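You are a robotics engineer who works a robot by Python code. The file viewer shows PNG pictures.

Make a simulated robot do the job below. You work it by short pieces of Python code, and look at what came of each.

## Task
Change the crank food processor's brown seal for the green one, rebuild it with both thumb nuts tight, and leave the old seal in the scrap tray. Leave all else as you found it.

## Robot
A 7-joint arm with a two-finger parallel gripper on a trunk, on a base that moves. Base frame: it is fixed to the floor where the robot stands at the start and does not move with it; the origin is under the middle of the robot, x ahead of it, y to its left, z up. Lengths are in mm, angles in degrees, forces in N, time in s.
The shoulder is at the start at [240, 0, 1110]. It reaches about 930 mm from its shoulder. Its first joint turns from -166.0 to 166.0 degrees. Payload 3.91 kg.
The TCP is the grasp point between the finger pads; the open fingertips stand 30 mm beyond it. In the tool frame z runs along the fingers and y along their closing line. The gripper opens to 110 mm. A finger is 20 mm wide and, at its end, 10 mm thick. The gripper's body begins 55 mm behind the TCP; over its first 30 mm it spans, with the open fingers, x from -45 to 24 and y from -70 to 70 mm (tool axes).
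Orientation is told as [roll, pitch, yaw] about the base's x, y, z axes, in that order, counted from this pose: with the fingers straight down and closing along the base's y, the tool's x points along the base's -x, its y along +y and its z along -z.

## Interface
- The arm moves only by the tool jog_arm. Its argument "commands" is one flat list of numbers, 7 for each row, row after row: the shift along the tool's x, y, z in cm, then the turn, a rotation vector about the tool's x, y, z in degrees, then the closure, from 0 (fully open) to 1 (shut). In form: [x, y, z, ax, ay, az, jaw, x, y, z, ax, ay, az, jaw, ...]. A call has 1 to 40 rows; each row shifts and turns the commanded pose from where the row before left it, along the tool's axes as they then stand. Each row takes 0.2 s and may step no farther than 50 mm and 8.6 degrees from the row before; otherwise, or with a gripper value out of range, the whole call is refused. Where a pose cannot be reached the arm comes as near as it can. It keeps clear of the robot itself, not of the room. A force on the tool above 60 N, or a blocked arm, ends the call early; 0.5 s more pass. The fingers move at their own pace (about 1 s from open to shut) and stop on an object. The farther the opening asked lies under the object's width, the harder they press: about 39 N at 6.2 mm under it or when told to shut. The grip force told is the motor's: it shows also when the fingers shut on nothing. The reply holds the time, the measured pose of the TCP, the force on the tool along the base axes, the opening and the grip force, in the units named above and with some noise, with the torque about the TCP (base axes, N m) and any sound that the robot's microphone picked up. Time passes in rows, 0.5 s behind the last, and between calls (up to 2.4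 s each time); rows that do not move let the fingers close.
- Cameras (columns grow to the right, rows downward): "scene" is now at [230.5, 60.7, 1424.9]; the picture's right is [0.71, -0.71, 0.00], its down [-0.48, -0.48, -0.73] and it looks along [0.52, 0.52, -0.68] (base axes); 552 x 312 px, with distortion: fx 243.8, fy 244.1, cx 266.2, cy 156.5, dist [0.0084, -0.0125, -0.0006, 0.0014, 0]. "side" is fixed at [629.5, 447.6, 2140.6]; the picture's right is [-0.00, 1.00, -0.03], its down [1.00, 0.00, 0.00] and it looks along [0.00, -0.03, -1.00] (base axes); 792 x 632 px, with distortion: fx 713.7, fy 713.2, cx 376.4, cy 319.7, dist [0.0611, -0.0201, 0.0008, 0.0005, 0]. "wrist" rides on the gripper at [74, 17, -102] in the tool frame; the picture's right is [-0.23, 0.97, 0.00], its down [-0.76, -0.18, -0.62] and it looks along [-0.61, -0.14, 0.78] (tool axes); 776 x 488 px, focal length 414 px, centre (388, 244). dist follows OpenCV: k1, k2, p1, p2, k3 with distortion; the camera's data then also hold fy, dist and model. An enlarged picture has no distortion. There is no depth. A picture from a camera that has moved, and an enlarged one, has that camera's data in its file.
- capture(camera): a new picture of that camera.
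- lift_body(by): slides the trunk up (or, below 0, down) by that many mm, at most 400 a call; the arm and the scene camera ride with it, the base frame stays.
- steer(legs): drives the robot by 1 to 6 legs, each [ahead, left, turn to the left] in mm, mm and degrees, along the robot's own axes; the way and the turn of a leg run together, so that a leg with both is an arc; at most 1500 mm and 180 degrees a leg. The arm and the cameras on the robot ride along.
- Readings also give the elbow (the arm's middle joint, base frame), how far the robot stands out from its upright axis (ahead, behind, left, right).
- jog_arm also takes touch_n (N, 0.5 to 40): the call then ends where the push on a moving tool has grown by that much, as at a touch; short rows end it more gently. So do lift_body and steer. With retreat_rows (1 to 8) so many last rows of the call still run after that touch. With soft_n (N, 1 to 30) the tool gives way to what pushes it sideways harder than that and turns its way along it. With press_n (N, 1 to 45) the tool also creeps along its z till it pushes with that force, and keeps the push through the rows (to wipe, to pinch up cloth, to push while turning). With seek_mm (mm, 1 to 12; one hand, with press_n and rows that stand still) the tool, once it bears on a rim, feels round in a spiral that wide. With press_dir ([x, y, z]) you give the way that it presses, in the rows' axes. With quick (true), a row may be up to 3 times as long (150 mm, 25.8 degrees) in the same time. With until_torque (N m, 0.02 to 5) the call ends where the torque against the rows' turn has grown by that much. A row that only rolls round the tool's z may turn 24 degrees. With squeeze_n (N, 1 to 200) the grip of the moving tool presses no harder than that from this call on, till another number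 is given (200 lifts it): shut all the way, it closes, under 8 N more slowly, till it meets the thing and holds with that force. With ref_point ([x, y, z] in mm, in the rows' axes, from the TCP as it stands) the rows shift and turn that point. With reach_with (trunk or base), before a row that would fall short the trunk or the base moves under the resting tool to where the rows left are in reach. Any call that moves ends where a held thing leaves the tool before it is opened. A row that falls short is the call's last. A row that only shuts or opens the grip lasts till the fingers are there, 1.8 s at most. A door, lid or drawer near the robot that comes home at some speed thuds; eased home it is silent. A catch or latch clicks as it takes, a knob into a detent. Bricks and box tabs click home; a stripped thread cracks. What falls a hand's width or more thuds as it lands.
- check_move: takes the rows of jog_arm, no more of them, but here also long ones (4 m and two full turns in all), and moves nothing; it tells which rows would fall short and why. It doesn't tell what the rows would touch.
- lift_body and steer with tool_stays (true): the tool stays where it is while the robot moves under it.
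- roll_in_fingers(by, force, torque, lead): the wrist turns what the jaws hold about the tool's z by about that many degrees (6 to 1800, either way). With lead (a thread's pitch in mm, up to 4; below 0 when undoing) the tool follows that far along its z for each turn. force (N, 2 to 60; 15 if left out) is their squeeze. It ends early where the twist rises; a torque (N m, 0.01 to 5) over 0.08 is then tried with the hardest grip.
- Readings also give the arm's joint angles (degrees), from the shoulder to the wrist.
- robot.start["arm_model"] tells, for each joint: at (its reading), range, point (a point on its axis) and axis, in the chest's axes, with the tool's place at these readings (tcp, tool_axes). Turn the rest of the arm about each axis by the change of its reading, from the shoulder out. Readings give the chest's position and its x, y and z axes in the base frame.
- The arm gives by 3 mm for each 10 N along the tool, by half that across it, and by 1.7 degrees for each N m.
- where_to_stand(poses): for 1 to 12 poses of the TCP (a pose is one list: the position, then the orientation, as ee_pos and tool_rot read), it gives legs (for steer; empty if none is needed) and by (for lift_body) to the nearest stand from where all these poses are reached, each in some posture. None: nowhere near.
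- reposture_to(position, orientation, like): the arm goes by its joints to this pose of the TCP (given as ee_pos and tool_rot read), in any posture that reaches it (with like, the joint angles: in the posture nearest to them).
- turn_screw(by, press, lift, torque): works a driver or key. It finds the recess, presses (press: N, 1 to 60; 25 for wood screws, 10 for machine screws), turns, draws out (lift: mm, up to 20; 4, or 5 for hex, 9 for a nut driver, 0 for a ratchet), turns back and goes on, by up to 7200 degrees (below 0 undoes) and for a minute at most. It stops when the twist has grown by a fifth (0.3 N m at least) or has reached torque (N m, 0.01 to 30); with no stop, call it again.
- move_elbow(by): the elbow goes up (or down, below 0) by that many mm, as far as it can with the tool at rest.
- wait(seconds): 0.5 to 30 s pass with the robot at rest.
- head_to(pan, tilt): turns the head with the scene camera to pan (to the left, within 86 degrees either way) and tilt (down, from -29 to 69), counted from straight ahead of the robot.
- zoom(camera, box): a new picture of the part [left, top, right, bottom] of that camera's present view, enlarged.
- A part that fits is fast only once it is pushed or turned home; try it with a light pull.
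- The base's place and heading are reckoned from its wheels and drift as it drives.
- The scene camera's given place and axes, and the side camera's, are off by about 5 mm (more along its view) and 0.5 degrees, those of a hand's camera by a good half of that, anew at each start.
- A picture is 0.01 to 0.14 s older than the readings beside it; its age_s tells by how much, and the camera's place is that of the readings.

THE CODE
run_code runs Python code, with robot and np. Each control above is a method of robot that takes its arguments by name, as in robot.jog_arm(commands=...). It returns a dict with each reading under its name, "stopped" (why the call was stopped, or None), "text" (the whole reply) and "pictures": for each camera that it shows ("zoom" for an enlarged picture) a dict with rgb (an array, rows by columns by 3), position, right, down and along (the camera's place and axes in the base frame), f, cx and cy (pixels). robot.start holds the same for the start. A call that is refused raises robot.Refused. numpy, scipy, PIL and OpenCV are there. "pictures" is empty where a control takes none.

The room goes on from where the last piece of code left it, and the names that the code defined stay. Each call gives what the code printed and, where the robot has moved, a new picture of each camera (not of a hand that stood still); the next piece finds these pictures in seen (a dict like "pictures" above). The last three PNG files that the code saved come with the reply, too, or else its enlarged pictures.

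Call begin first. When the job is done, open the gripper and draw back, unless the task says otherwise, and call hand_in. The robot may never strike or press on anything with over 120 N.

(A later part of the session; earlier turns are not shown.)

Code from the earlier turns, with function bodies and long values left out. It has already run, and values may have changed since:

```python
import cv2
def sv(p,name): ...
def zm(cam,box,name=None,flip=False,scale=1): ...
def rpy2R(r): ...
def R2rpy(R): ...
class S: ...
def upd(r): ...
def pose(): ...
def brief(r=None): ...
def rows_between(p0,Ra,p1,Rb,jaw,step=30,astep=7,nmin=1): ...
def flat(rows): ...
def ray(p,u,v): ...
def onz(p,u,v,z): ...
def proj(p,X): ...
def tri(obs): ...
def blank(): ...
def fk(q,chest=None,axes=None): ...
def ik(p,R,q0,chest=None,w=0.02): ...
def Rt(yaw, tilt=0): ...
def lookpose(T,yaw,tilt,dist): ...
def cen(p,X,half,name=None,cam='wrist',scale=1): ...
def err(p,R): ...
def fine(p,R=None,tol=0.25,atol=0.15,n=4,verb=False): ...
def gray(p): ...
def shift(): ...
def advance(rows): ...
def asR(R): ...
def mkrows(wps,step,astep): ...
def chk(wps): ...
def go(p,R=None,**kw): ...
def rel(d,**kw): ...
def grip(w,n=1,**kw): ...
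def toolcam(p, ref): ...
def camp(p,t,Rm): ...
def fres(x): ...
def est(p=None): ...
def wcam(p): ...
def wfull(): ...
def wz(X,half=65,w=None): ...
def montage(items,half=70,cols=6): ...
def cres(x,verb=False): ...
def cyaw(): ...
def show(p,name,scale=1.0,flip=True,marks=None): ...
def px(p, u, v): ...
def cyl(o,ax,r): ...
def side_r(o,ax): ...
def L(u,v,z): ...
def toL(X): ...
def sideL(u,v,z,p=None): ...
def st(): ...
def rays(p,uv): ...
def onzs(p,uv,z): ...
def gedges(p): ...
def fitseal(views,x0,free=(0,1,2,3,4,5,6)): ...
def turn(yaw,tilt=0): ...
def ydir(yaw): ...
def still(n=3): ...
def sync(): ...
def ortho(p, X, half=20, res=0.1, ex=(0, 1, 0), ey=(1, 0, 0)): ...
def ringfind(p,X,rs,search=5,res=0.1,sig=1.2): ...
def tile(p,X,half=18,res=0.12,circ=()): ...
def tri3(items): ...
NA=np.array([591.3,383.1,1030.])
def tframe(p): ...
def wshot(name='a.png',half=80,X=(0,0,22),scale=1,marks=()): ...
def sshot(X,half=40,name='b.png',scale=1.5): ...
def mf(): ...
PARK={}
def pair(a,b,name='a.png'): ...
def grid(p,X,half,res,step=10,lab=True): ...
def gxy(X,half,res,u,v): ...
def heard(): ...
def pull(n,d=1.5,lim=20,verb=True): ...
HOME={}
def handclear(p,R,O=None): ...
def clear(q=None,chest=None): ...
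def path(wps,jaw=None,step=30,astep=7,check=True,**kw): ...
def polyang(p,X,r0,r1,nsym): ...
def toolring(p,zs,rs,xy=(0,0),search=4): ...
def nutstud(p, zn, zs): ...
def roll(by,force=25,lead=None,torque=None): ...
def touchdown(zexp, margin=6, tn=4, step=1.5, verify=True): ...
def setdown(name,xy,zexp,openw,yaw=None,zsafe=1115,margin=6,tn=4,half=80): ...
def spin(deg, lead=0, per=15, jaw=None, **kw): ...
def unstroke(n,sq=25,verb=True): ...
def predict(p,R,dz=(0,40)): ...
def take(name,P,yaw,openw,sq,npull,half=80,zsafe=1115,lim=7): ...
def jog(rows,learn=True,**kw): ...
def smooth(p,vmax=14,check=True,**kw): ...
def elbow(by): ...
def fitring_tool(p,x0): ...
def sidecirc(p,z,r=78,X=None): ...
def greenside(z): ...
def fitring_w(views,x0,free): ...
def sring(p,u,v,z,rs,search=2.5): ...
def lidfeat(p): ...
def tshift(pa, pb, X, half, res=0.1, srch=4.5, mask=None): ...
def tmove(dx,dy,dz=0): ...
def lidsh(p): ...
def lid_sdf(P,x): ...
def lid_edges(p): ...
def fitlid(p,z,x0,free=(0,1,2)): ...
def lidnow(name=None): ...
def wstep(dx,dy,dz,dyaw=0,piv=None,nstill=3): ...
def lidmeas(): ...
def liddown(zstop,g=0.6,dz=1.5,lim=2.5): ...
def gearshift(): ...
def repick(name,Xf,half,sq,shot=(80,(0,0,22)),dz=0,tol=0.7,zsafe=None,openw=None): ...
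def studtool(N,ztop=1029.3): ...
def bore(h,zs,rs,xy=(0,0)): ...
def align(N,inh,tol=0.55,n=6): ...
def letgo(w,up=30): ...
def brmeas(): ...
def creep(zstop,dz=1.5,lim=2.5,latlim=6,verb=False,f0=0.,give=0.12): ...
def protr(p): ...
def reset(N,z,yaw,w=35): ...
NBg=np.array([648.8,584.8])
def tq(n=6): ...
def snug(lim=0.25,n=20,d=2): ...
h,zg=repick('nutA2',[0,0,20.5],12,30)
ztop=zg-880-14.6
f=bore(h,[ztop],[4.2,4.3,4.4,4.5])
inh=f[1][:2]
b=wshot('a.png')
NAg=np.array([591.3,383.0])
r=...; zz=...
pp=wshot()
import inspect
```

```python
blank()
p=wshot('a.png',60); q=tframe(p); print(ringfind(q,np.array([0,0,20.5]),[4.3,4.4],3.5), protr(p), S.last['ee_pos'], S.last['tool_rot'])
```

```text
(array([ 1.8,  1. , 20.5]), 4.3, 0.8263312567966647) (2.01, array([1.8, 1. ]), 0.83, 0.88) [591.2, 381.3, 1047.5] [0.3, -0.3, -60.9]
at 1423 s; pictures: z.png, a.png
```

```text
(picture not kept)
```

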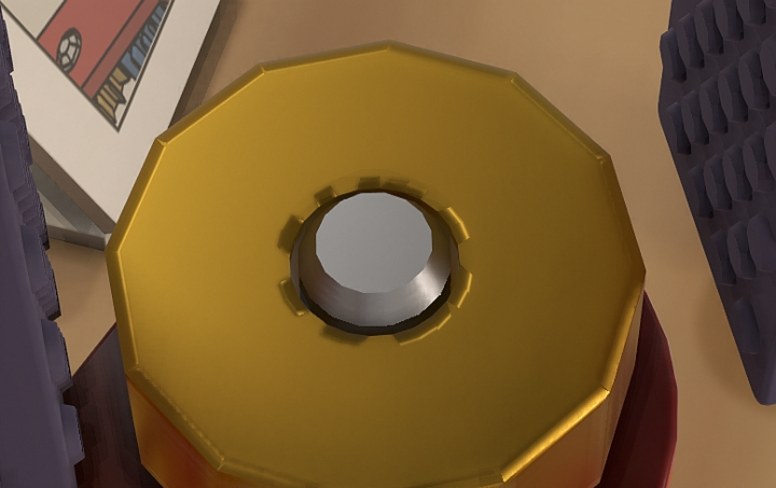

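```python
blank()
tmove(1.4,0.8); p=wshot(None,60); print(protr(p),S.last['ee_pos'])
grip(0,1,squeeze_n=25); still(); print(S.last['grip_width'],mf(),S.last['moment'])
r=spin(90,1.25,per=6,until_torque=0.1); print(r['stopped'],r['tool_rot'],r['moment'],r['ft_force'],heard()); print(tq(),mf())
p=wshot('a.png',60); print(protr(p),S.last['ee_pos'],cyaw())
```

```text
(2.01, array([ 0.4, -0.1]), 0.82, 0.88) [590.9, 383.1, 1049.8]
26.8 [ 0.17 -0.33  0.04] [0.02, 0.03, 0.02]
None [0.2, 0.5, -151.3] [0.0, -0.09, -0.01] [2.5, 0.8, 3.5] []
0.015 [2.8  1.58 2.82]
(2.18, array([0.5, 0.3]), 0.78, 0.89) [591.4, 382.6, 1049.5] -151.0
at 1430 s; pictures: scene, wrist, side, z.png, a.png
```

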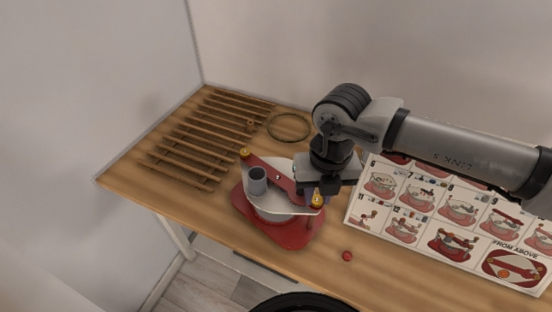

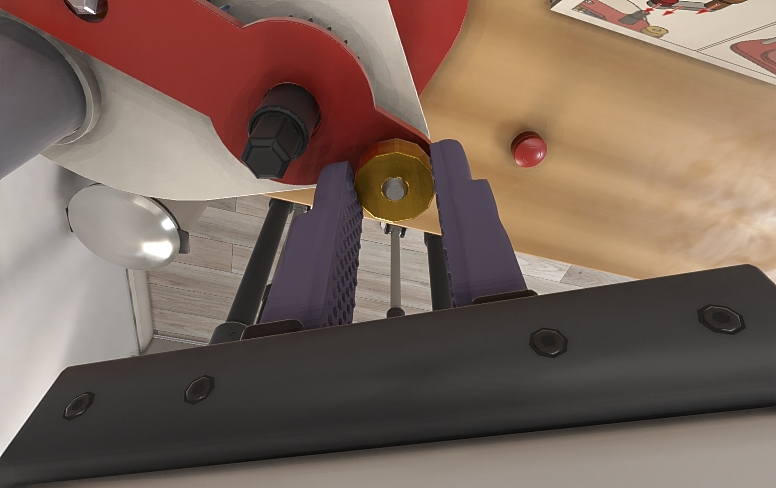

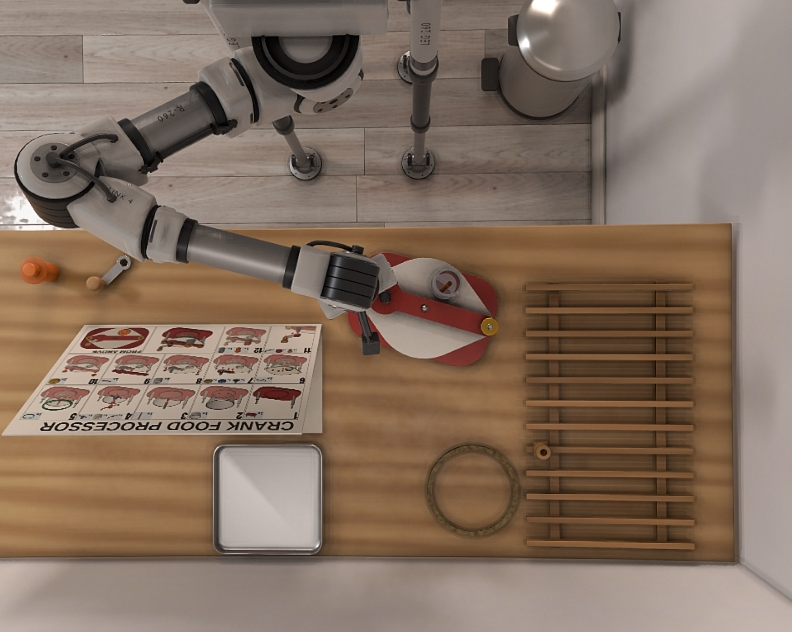

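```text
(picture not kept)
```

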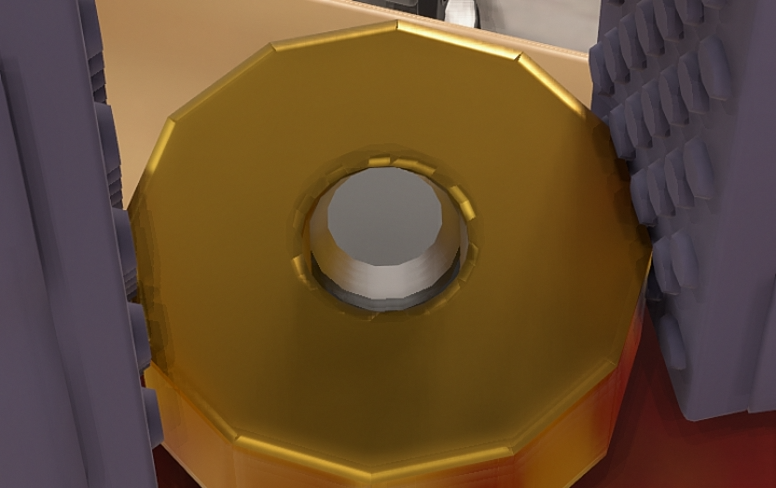

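```python
blank()
from PIL import Image
a=robot.start['pictures']['side']['rgb']; b=seen['side']['rgb']
Image.fromarray(np.hstack([a[220:580,330:730],b[220:580,330:730]])).resize((1600,720),Image.LANCZOS).save('cmp.png')
z=robot.zoom(camera='side',box=[490,410,610,500])['pictures']['zoom']; Image.fromarray(z['rgb']).save('b.png')
print(PARK.keys(),HOME.keys()); print({k:v['p'] for k,v in PARK.items()})
```

```text
dict_keys(['cap', 'crank', 'nutB', 'nutA', 'bridge', 'spA', 'spB', 'pusher', 'lid', 'old', 'nutA2']) dict_keys(['cap', 'crank', 'bridge', 'spA', 'spB', 'pusher', 'tube', 'seal'])
{'cap': array([564.98, 280.03, 911.7 ]), 'crank': array([555.02, -60.08, 919.  ]), 'nutB': array([575.24, 140.07, 914.8 ]), 'nutA': array([578.03, 208.  , 919.4 ]), 'bridge': array([775.  , 505.09, 909.9 ]), 'spA': array([577.94,  75.1 , 911.9 ]), 'spB': array([580.12,  15.04, 913.3 ]), 'pusher': array([ 554.92, -174.9 ,  973.3 ]), 'lid': array([601.05, 833.  , 967.7 ]), 'old': array([862.2, 571.2, 913.9]), 'nutA2': array([578.3, 209.3, 914.6])}
at 1430 s; pictures: z.png, cmp.png, b.png
```

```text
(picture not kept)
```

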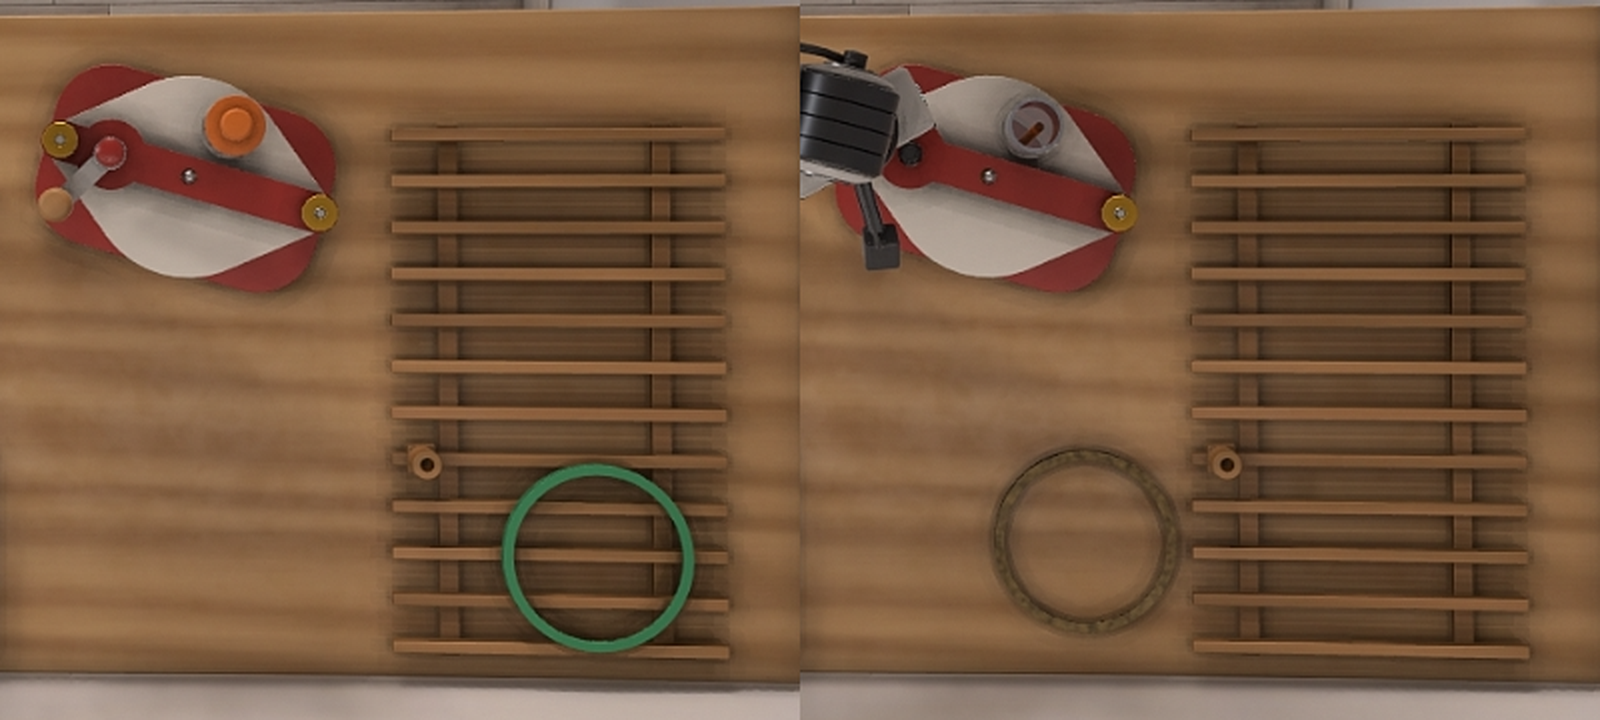

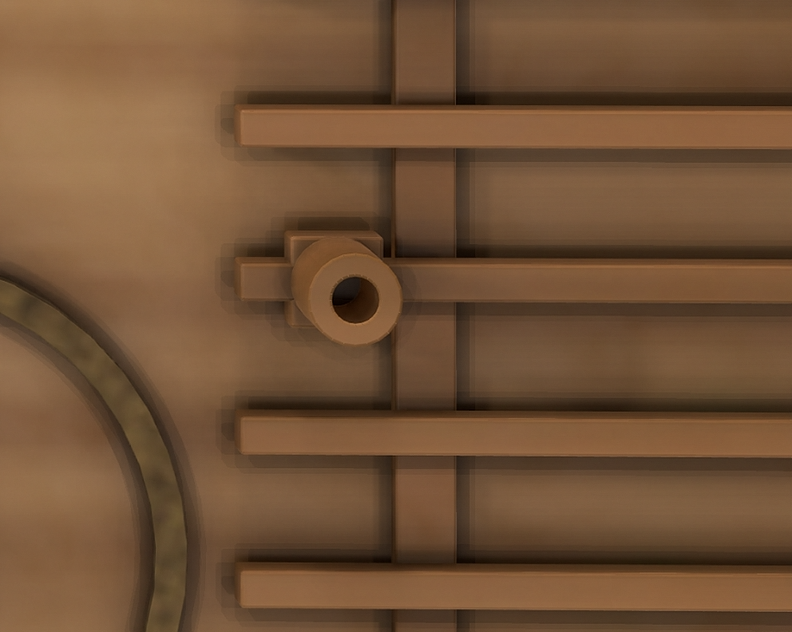

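```python
blank()
def recentre(tol=0.7):
    for i in range(3):
        p=wshot(None,60); o=protr(p); print('  ',o,S.last['ee_pos'])
        if np.linalg.norm(o[1])<tol+0.3 or o[2]<0.6: break
        tmove(*((o[1]-[0.3,0.1])*0.8))
    return p
reset(NAg,1047.5,-61); p=recentre()
grip(0,1,squeeze_n=25); still(); print(S.last['grip_width'],mf(),S.last['moment'])
for k in range(9):
    r=spin(10,1.25,per=5); print(r['tool_rot'][2],r['moment'],r['ft_force'],r['grip_width'],heard())
    if r['moment'][2]>0.11: break
print(tq(),mf())
p=wshot('a.png',60); print(protr(p),S.last['ee_pos'],cyaw())
```

```text
(2.35, array([ 0.1, -0.8]), 0.78, 0.85) [591.7, 383.1, 1046.9]
26.6 [-0.42  0.05 -0.1 ] [0.02, 0.04, 0.0]
-71.1 [-0.04, 0.02, 0.02] [-0.9, -0.5, -0.5] 26.6 []
-81.2 [-0.04, -0.01, 0.02] [-0.1, -0.6, 2.5] 26.6 []
-91.2 [-0.01, -0.02, 0.06] [0.9, 0.1, 3.5] 26.6 []
-101.4 [0.02, 0.02, 0.0] [3.1, 0.6, 4.0] 26.6 []
-111.5 [-0.01, -0.01, 0.0] [1.0, -1.3, 3.6] 26.6 []
-121.0 [-0.01, -0.01, 0.09] [1.2, -0.5, 3.1] 26.6 []
-131.0 [-0.05, -0.01, 0.1] [0.7, -0.5, 2.7] 26.6 []
-140.9 [-0.05, 0.01, 0.07] [-0.2, -0.1, 3.4] 26.6 []
-151.2 [0.02, -0.05, 0.14] [0.9, 0.3, 0.8] 26.6 []
0.033 [-0.11 -0.22 -0.05]
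(2.52, array([0. , 0.1]), 0.76, 0.87) [591.3, 384.1, 1047.7] -150.99999999999997
at 1444 s; pictures: scene, wrist, side, z.png, a.png
```

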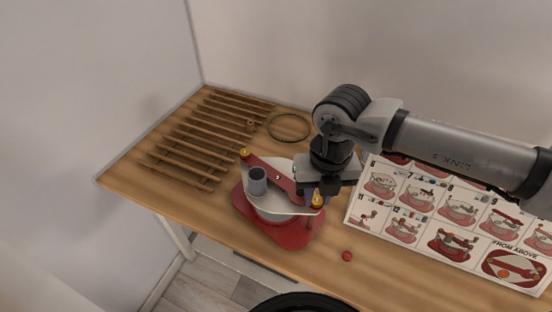

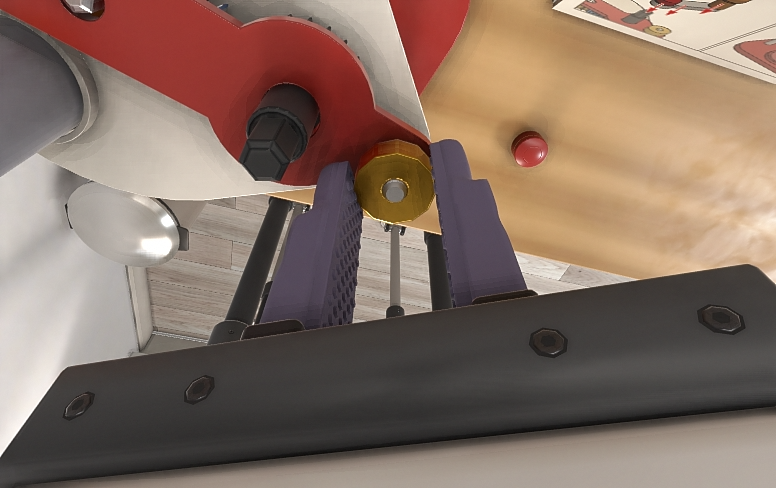

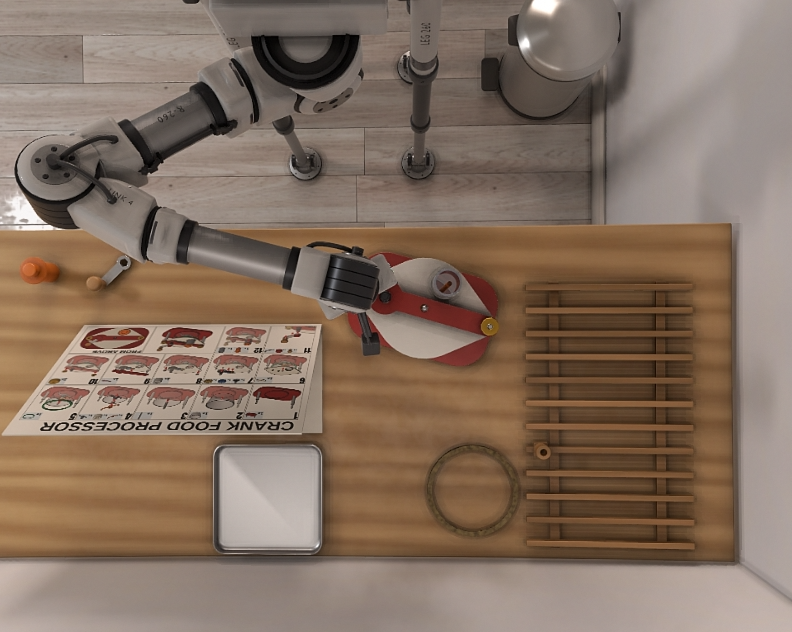

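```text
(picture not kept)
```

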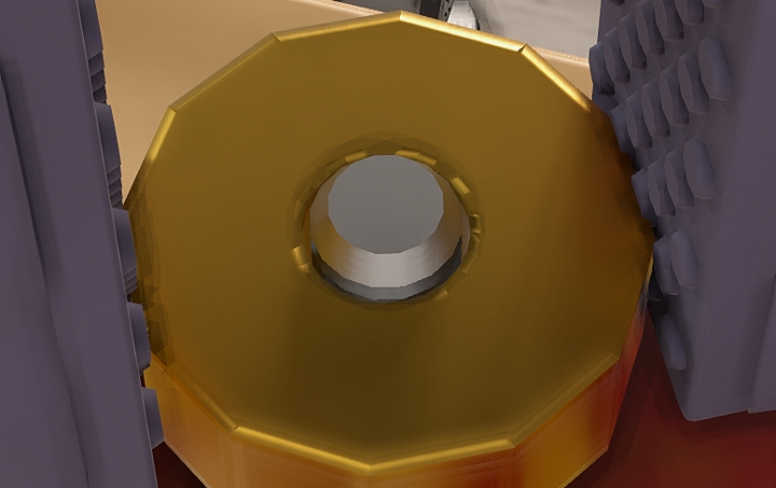

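```python
blank()
reset(NAg,1047.5,-61); p=recentre()
grip(0,1,squeeze_n=30); still(); print(S.last['grip_width'],mf(),S.last['moment'])
hist=[]
for k in range(18):
    r=spin(5,0,per=2.5); hist.append(r['moment'][2]); h=heard(); print(r['tool_rot'][2],r['moment'],r['ft_force'],r['grip_width'],h)
    if (len(hist)>=2 and np.mean(hist[-2:])>0.215) or hist[-1]>0.28 or h: break
print(tq(),mf())
p=wshot('a.png',60); print(protr(p),S.last['ee_pos'],cyaw())
```

```text
(2.52, array([1.1, 0. ]), 0.76, 0.86) [591.1, 383.9, 1047.6]
   (2.52, array([0.1, 0. ]), 0.76, 0.86) [590.7, 382.6, 1047.1]
26.2 [0.12 0.44 0.28] [-0.02, 0.02, 0.0]
-65.8 [-0.03, -0.09, 0.11] [-1.2, 0.9, 1.2] 26.2 []
-70.8 [-0.05, 0.03, 0.14] [-0.3, -0.2, 0.8] 26.2 []
-75.7 [0.01, 0.02, 0.18] [-0.6, 0.2, -0.2] 26.2 []
-80.8 [-0.04, 0.04, 0.15] [0.7, -0.2, 1.2] 26.2 []
-85.7 [-0.02, 0.02, 0.17] [0.1, -0.6, 0.7] 26.2 []
-90.6 [0.0, -0.01, 0.18] [0.5, 0.5, 0.4] 26.2 []
-95.7 [0.03, 0.0, 0.18] [0.0, -0.8, -0.1] 26.2 []
-100.6 [-0.02, -0.02, 0.19] [0.0, -0.6, -0.2] 26.2 []
-105.8 [0.01, 0.0, 0.24] [-0.3, 0.3, 0.8] 26.2 []
-110.8 [-0.02, -0.03, 0.19] [-0.4, -0.8, -0.1] 26.2 []
-115.5 [0.0, 0.03, 0.21] [-0.1, -0.5, 3.0] 26.2 []
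-120.6 [0.06, -0.02, 0.21] [0.3, 0.1, 0.3] 26.2 []
-125.7 [-0.01, -0.03, 0.25] [-0.9, 2.2, 0.1] 26.2 []
0.11 [-0.3   0.48 -0.32]
(2.69, array([0.2, 0. ]), 0.72, 0.88) [590.9, 382.4, 1046.9] -126.0
at 1460 s; pictures: scene, wrist, side, z.png, a.png
```

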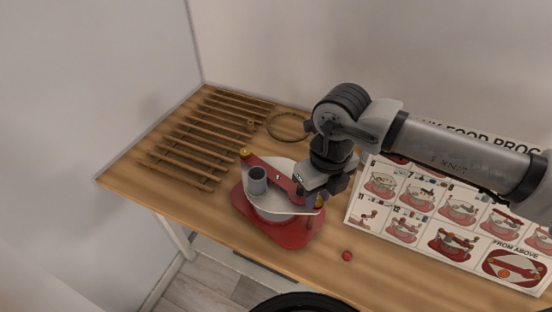

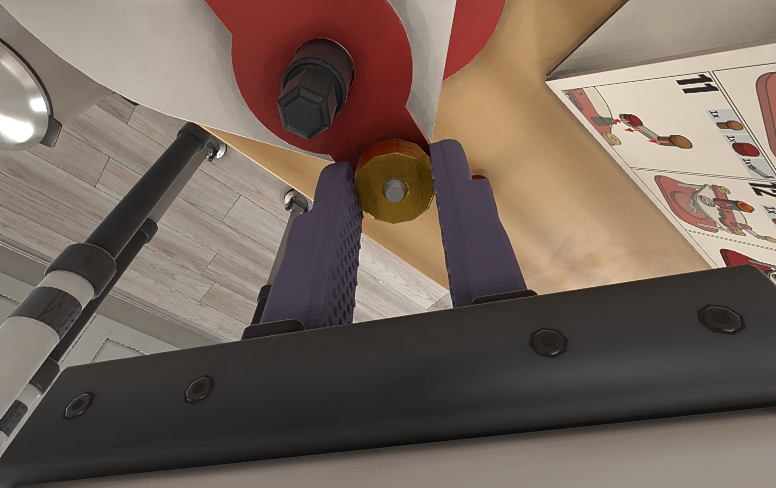

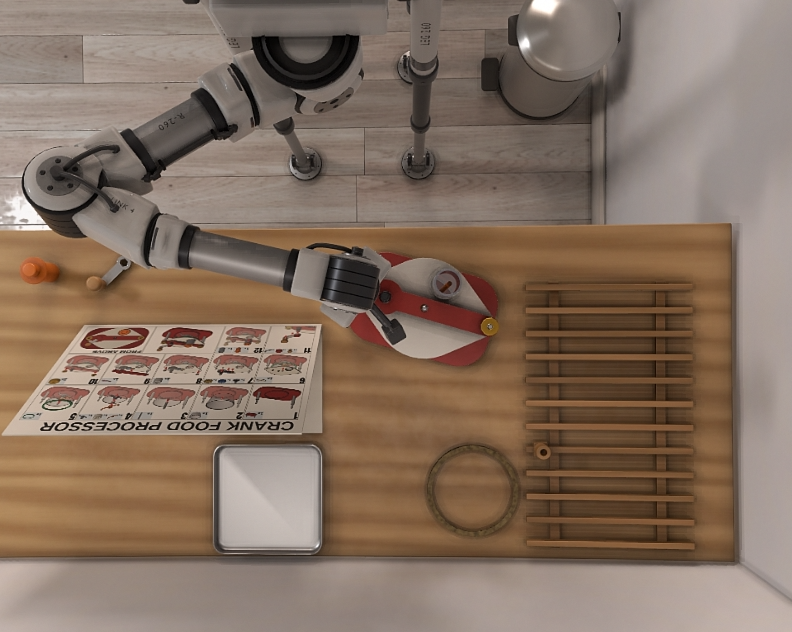

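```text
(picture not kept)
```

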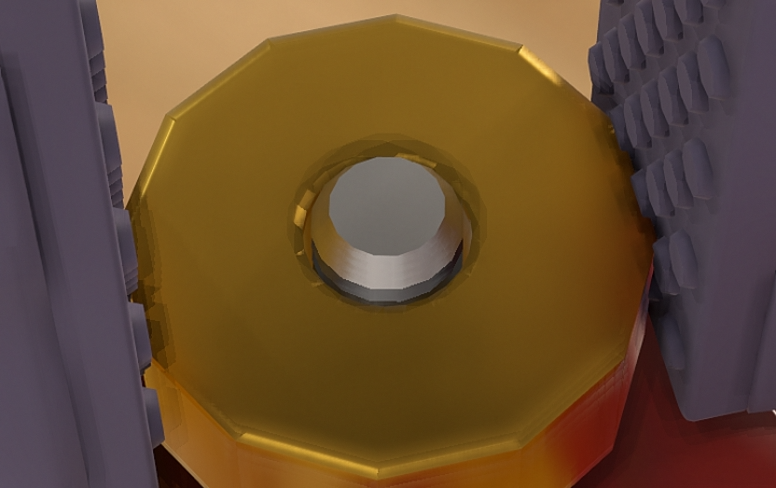

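```python
blank()
grip(35); still(2); sync(); rel([0,0,20],step=5); go([S.cp[0],S.cp[1],1120],step=20)
turn(-27.2); go([NBg[0],NBg[1],1120]); turn(32.8)
go([NBg[0],NBg[1],1085],step=15); still(2)
p=wshot('a.png',110,(0,0,59)); q=tframe(p); print(ringfind(q,np.array([0,0,59.]),[4.3,4.4],5), S.last['ee_pos'], clear())
```

```text
(array([-1.4,  0.3, 59. ]), 4.3, 0.8085446374896963) [647.9, 585.2, 1085.2] [131, 120]
at 1473 s; pictures: scene, wrist, side, z.png, a.png
```

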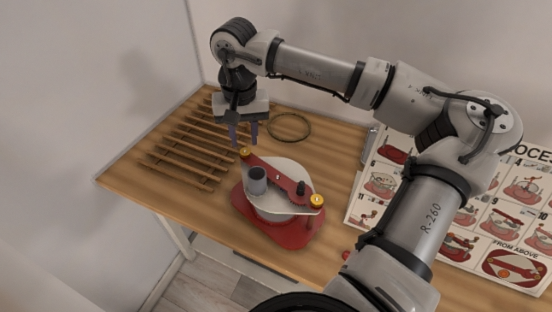

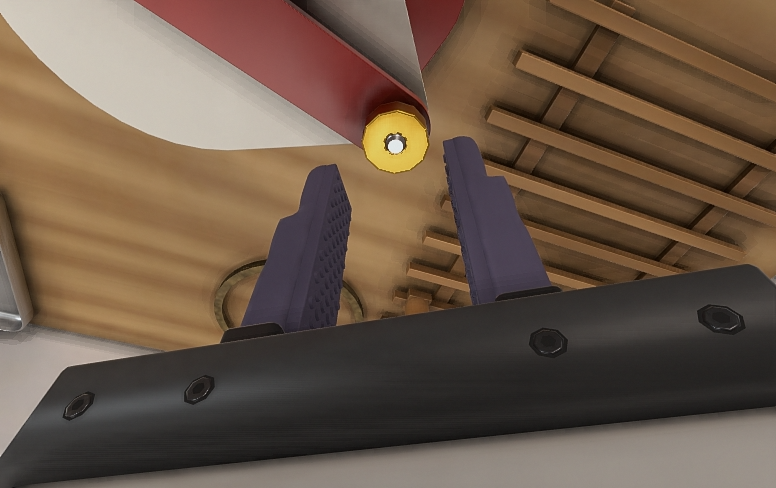

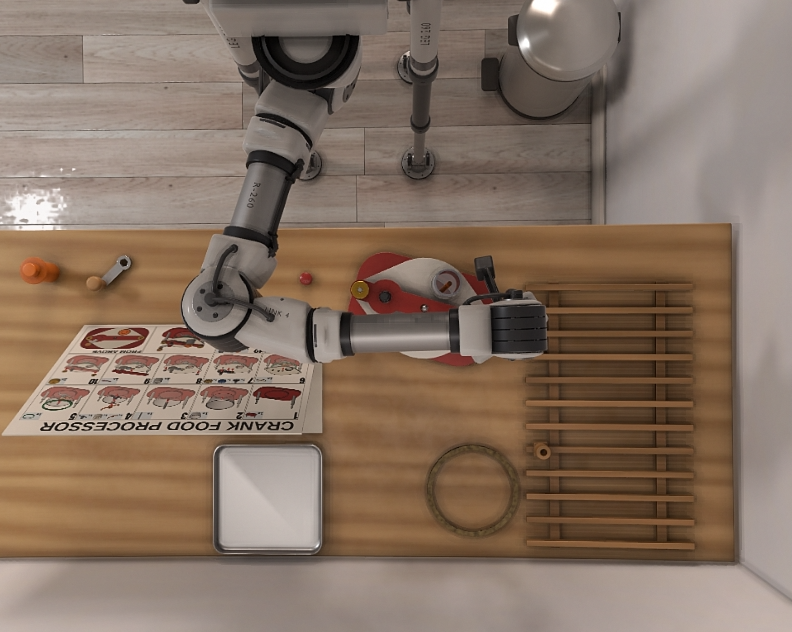

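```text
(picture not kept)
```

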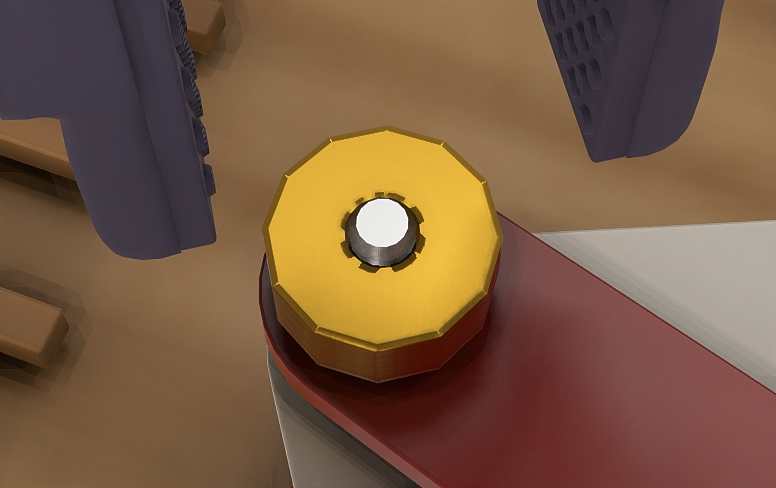

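```python
blank()
go([NBg[0],NBg[1],1062],step=8); go([NBg[0],NBg[1],1047.3],step=4,touch_n=6); print(S.ok); still(2); p=recentre()
grip(0,1,squeeze_n=30); still(); print(S.last['grip_width'],mf(),S.last['moment'])
hist=[]
for k in range(16):
    r=spin(5,0,per=2.5); hist.append(r['moment'][2]); h=heard(); print(r['tool_rot'][2],r['moment'],r['ft_force'],r['grip_width'],h)
    if (len(hist)>=3 and np.mean(hist[-2:])>0.225) or hist[-1]>0.29 or h: break
print(tq(),mf())
p=wshot('a.png',60); print(protr(p),S.last['ee_pos'],cyaw())
```

```text
True
   (2.52, array([0.8, 0.4]), 0.85, 0.86) [650.0, 585.5, 1046.3]
26.3 [0.07 0.23 0.18] [0.02, 0.01, -0.03]
28.0 [0.01, 0.01, 0.15] [-1.1, 2.6, -0.4] 26.3 []
23.0 [0.08, -0.04, 0.2] [1.4, 3.3, 0.3] 26.3 []
18.4 [-0.1, -0.05, 0.21] [0.6, 4.8, -0.6] 26.3 []
13.1 [-0.01, 0.01, 0.22] [0.7, 4.1, 0.5] 26.4 []
8.2 [0.0, 0.0, 0.25] [-1.2, 3.3, -0.6] 26.3 []
0.107 [-1.7   2.52 -0.06]
(2.69, array([0.8, 0.1]), 0.87, 0.91) [649.8, 585.4, 1046.3] 7.715692531700856
at 1483 s; pictures: scene, wrist, side, z.png, a.png
```

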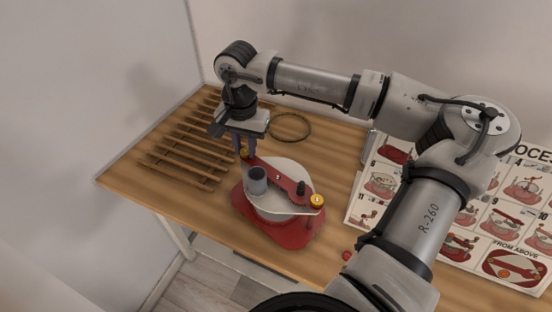

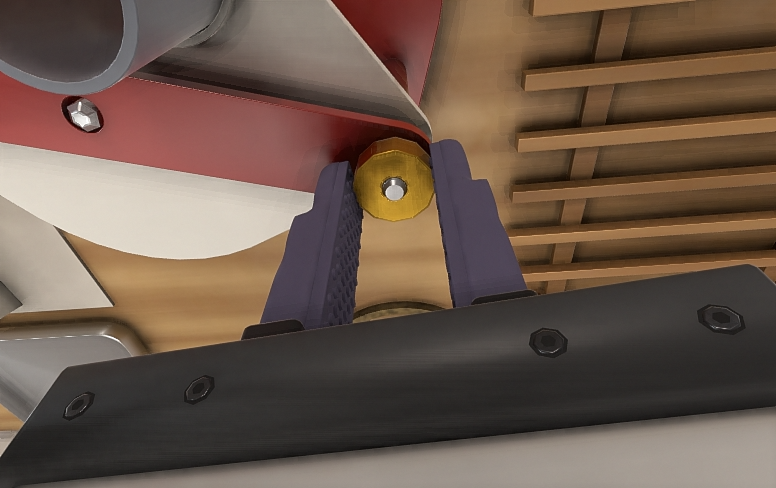

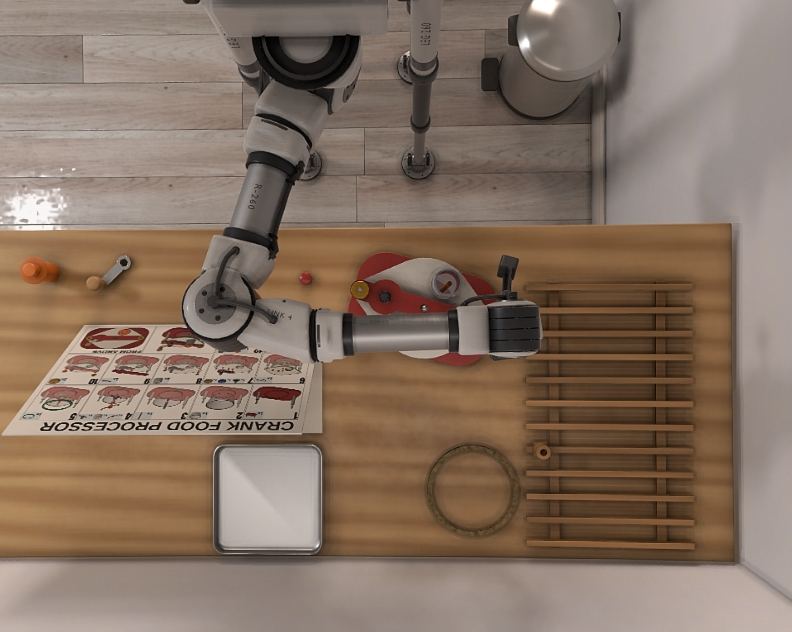

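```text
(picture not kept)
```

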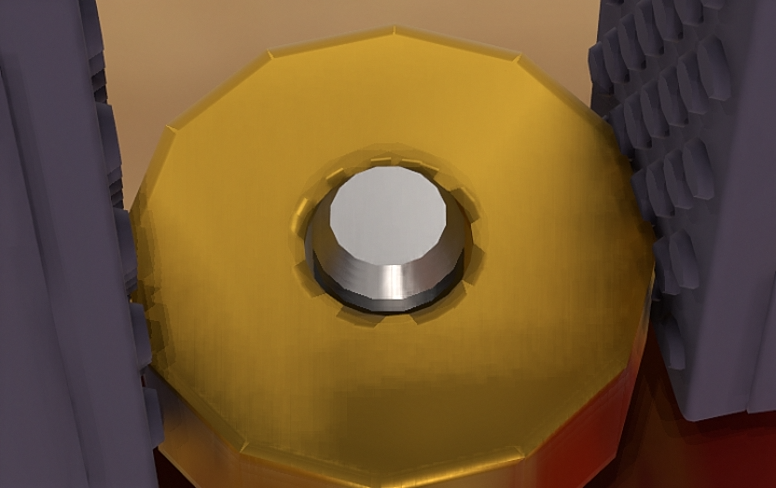

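```python
blank()
grip(35); still(2); sync(); rel([0,0,20],step=5); go([S.cp[0],S.cp[1],1125],step=20)
turn(-45.4)
z=robot.zoom(camera='side',box=[0,315,330,440])['pictures']['zoom']
go([602,422.8,1125]); still(2)
a=wshot('a.png',110,(0,0,80))
print(HOME['crank']['p'],HOME['crank']['meas'][0] if isinstance(HOME['crank']['meas'],tuple) else HOME['crank']['meas'],PARK['crank']['p'])
show(HOME['crank']['held'],'b.png'); show(PARK['crank']['after'],'c.png')
```

```text
[ 620.22  404.22 1064.55] [ 619.9  403.2 1065.3] [555.02 -60.08 919.  ]
at 1490 s; pictures: scene, wrist, side, a.png, b.png, c.png
```

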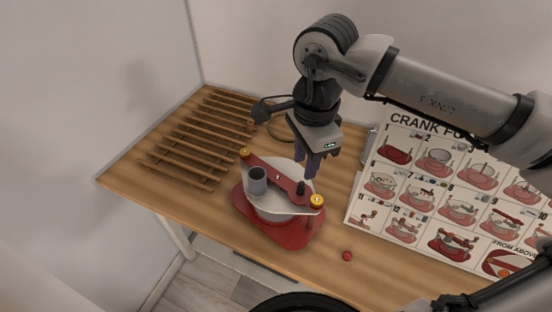

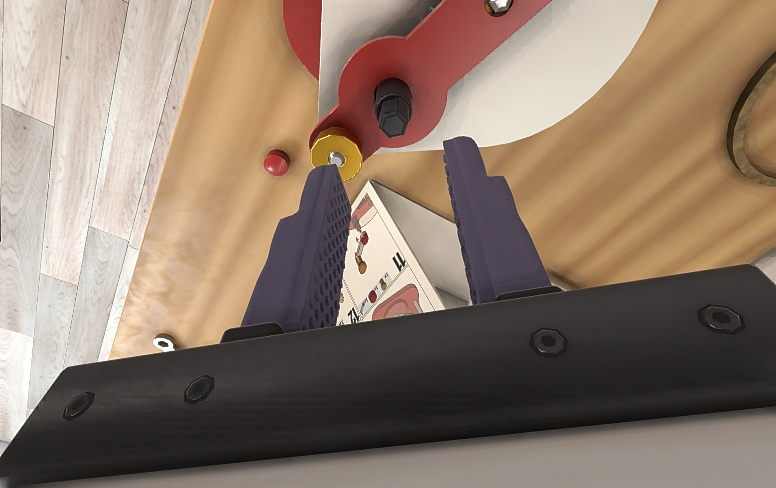

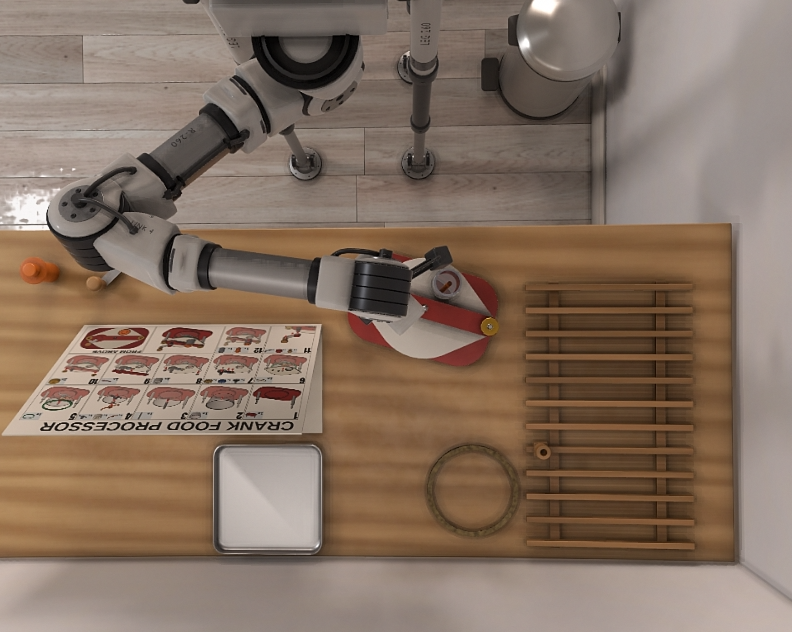

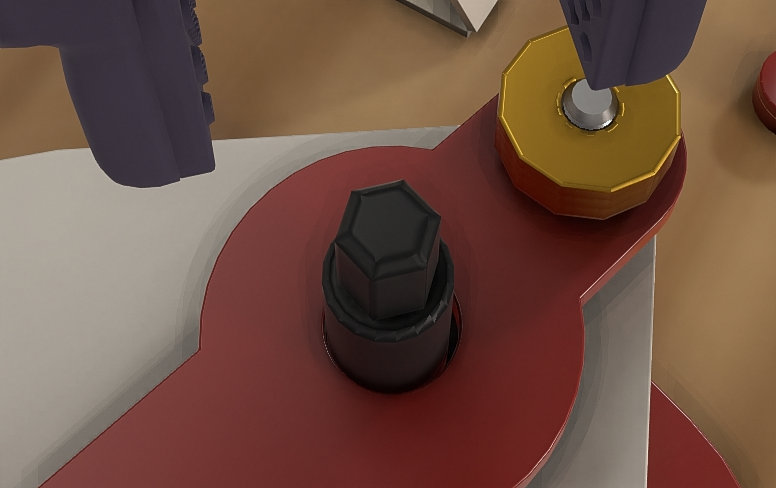

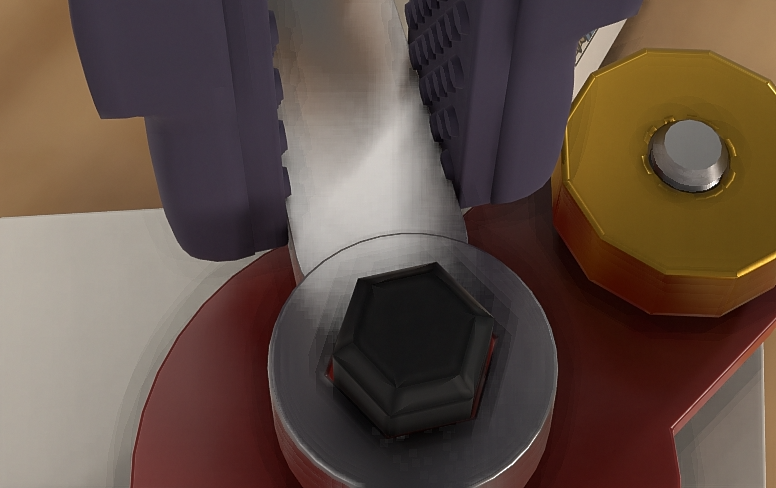

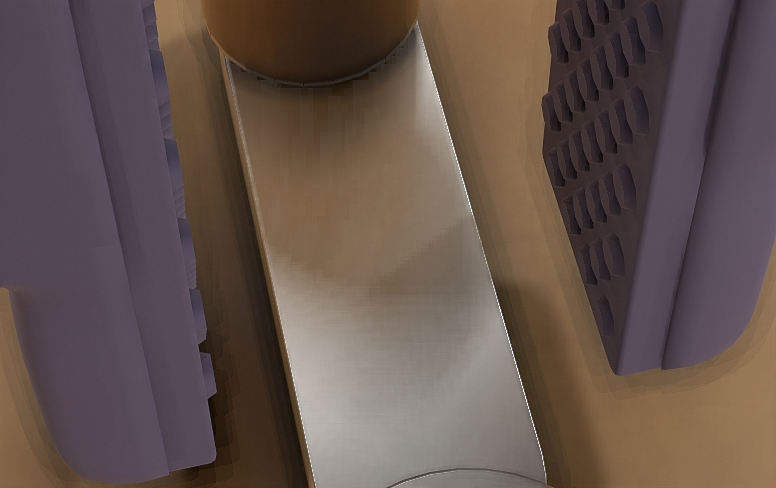

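```python
blank()
grip(16); H=HOME['crank']['p']; go([H[0],H[1],1125],Rt(-45.2)); go(H+[0,0,20],step=10); still(2); r20=wshot(None,110,(26,0,36)); m20=(S.last['ee_pos'],S.last['tool_rot'])
go(H,step=4,touch_n=6); still(3); r0=wshot('a.png',110,(15,0,22)); print(S.ok,S.last['ee_pos'],S.last['tool_rot'],m20)
print(tshift(HOME['crank']['held'],r0,(26,0,15.5),7))
def hexfit(p,z,c0=(26,0),rs=np.arange(5,7.6,.1),search=2.5,angs=np.arange(0,60,1.)):
    q=tframe(p); s=.06; half=12
    im=cv2.GaussianBlur(ortho(q,np.array([c0[0],c0[1],z]),half,s).astype(np.float32),(0,0),1.2)
    return im
A=hexfit(HOME['crank']['held'],15.5); B=hexfit(r0,15.5)
Image.fromarray(np.clip(np.hstack([A,B])*2,0,255).astype(np.uint8)).resize((1600,800)).save('b.png')
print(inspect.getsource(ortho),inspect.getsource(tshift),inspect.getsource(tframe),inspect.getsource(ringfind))
```

```text
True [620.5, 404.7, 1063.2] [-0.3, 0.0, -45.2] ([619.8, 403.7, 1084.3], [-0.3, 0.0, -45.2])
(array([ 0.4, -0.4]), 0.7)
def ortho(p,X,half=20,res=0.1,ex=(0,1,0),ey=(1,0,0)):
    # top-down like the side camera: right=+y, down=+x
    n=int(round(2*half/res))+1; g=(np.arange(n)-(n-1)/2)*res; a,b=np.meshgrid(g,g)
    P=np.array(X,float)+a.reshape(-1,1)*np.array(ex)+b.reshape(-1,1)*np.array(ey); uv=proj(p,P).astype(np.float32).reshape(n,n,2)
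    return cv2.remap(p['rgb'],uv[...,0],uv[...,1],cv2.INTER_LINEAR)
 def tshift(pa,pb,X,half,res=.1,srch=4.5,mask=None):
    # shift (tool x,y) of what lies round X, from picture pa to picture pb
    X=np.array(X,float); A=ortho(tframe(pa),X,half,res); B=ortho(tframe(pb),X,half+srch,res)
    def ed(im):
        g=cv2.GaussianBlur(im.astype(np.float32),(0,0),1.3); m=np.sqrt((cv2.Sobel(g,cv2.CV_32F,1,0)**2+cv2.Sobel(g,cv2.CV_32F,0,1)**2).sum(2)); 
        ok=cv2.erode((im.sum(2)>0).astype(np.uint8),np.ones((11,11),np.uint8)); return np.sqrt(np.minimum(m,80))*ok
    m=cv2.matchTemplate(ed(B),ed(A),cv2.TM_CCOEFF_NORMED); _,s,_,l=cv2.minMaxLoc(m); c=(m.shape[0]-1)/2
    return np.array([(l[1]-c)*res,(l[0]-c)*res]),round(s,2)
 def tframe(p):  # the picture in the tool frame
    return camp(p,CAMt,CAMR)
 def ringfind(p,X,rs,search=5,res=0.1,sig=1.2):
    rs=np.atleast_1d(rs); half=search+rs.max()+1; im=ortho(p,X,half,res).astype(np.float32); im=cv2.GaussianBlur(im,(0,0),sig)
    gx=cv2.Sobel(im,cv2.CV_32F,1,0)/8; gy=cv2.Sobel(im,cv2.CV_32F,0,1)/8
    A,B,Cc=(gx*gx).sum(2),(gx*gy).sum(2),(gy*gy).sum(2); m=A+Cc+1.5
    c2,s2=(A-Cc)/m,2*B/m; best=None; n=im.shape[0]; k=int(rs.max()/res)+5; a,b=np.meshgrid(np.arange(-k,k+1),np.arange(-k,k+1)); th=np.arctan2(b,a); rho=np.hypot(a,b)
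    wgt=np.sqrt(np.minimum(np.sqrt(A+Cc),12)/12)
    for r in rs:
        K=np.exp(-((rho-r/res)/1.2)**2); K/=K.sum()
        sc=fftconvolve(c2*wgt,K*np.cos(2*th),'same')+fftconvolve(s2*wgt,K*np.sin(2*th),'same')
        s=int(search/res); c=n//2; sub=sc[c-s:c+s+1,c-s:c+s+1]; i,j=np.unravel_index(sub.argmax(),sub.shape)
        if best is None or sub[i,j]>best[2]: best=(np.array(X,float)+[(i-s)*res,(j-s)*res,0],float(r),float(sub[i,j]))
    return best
at 1496 s; pictures: scene, wrist, side, z.png, a.png, b.png
```

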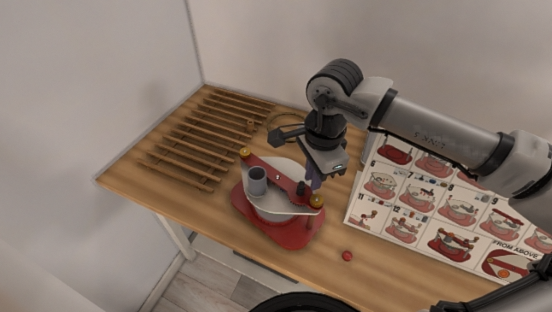

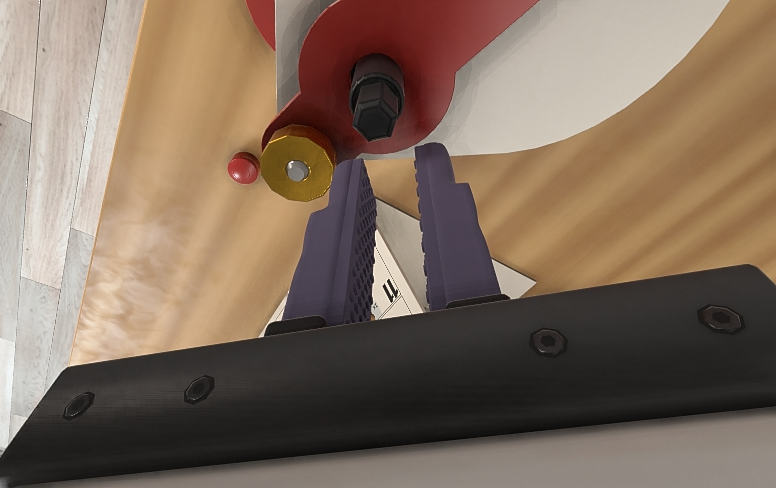

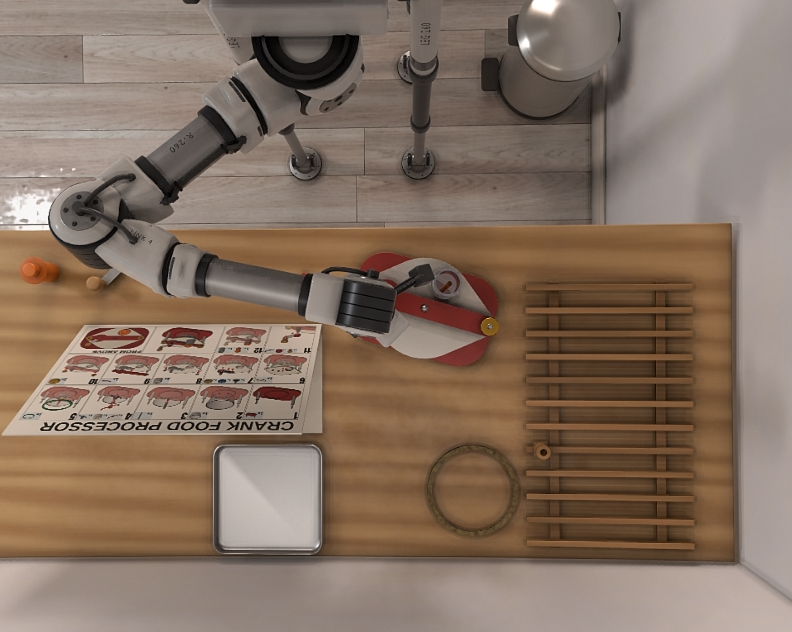

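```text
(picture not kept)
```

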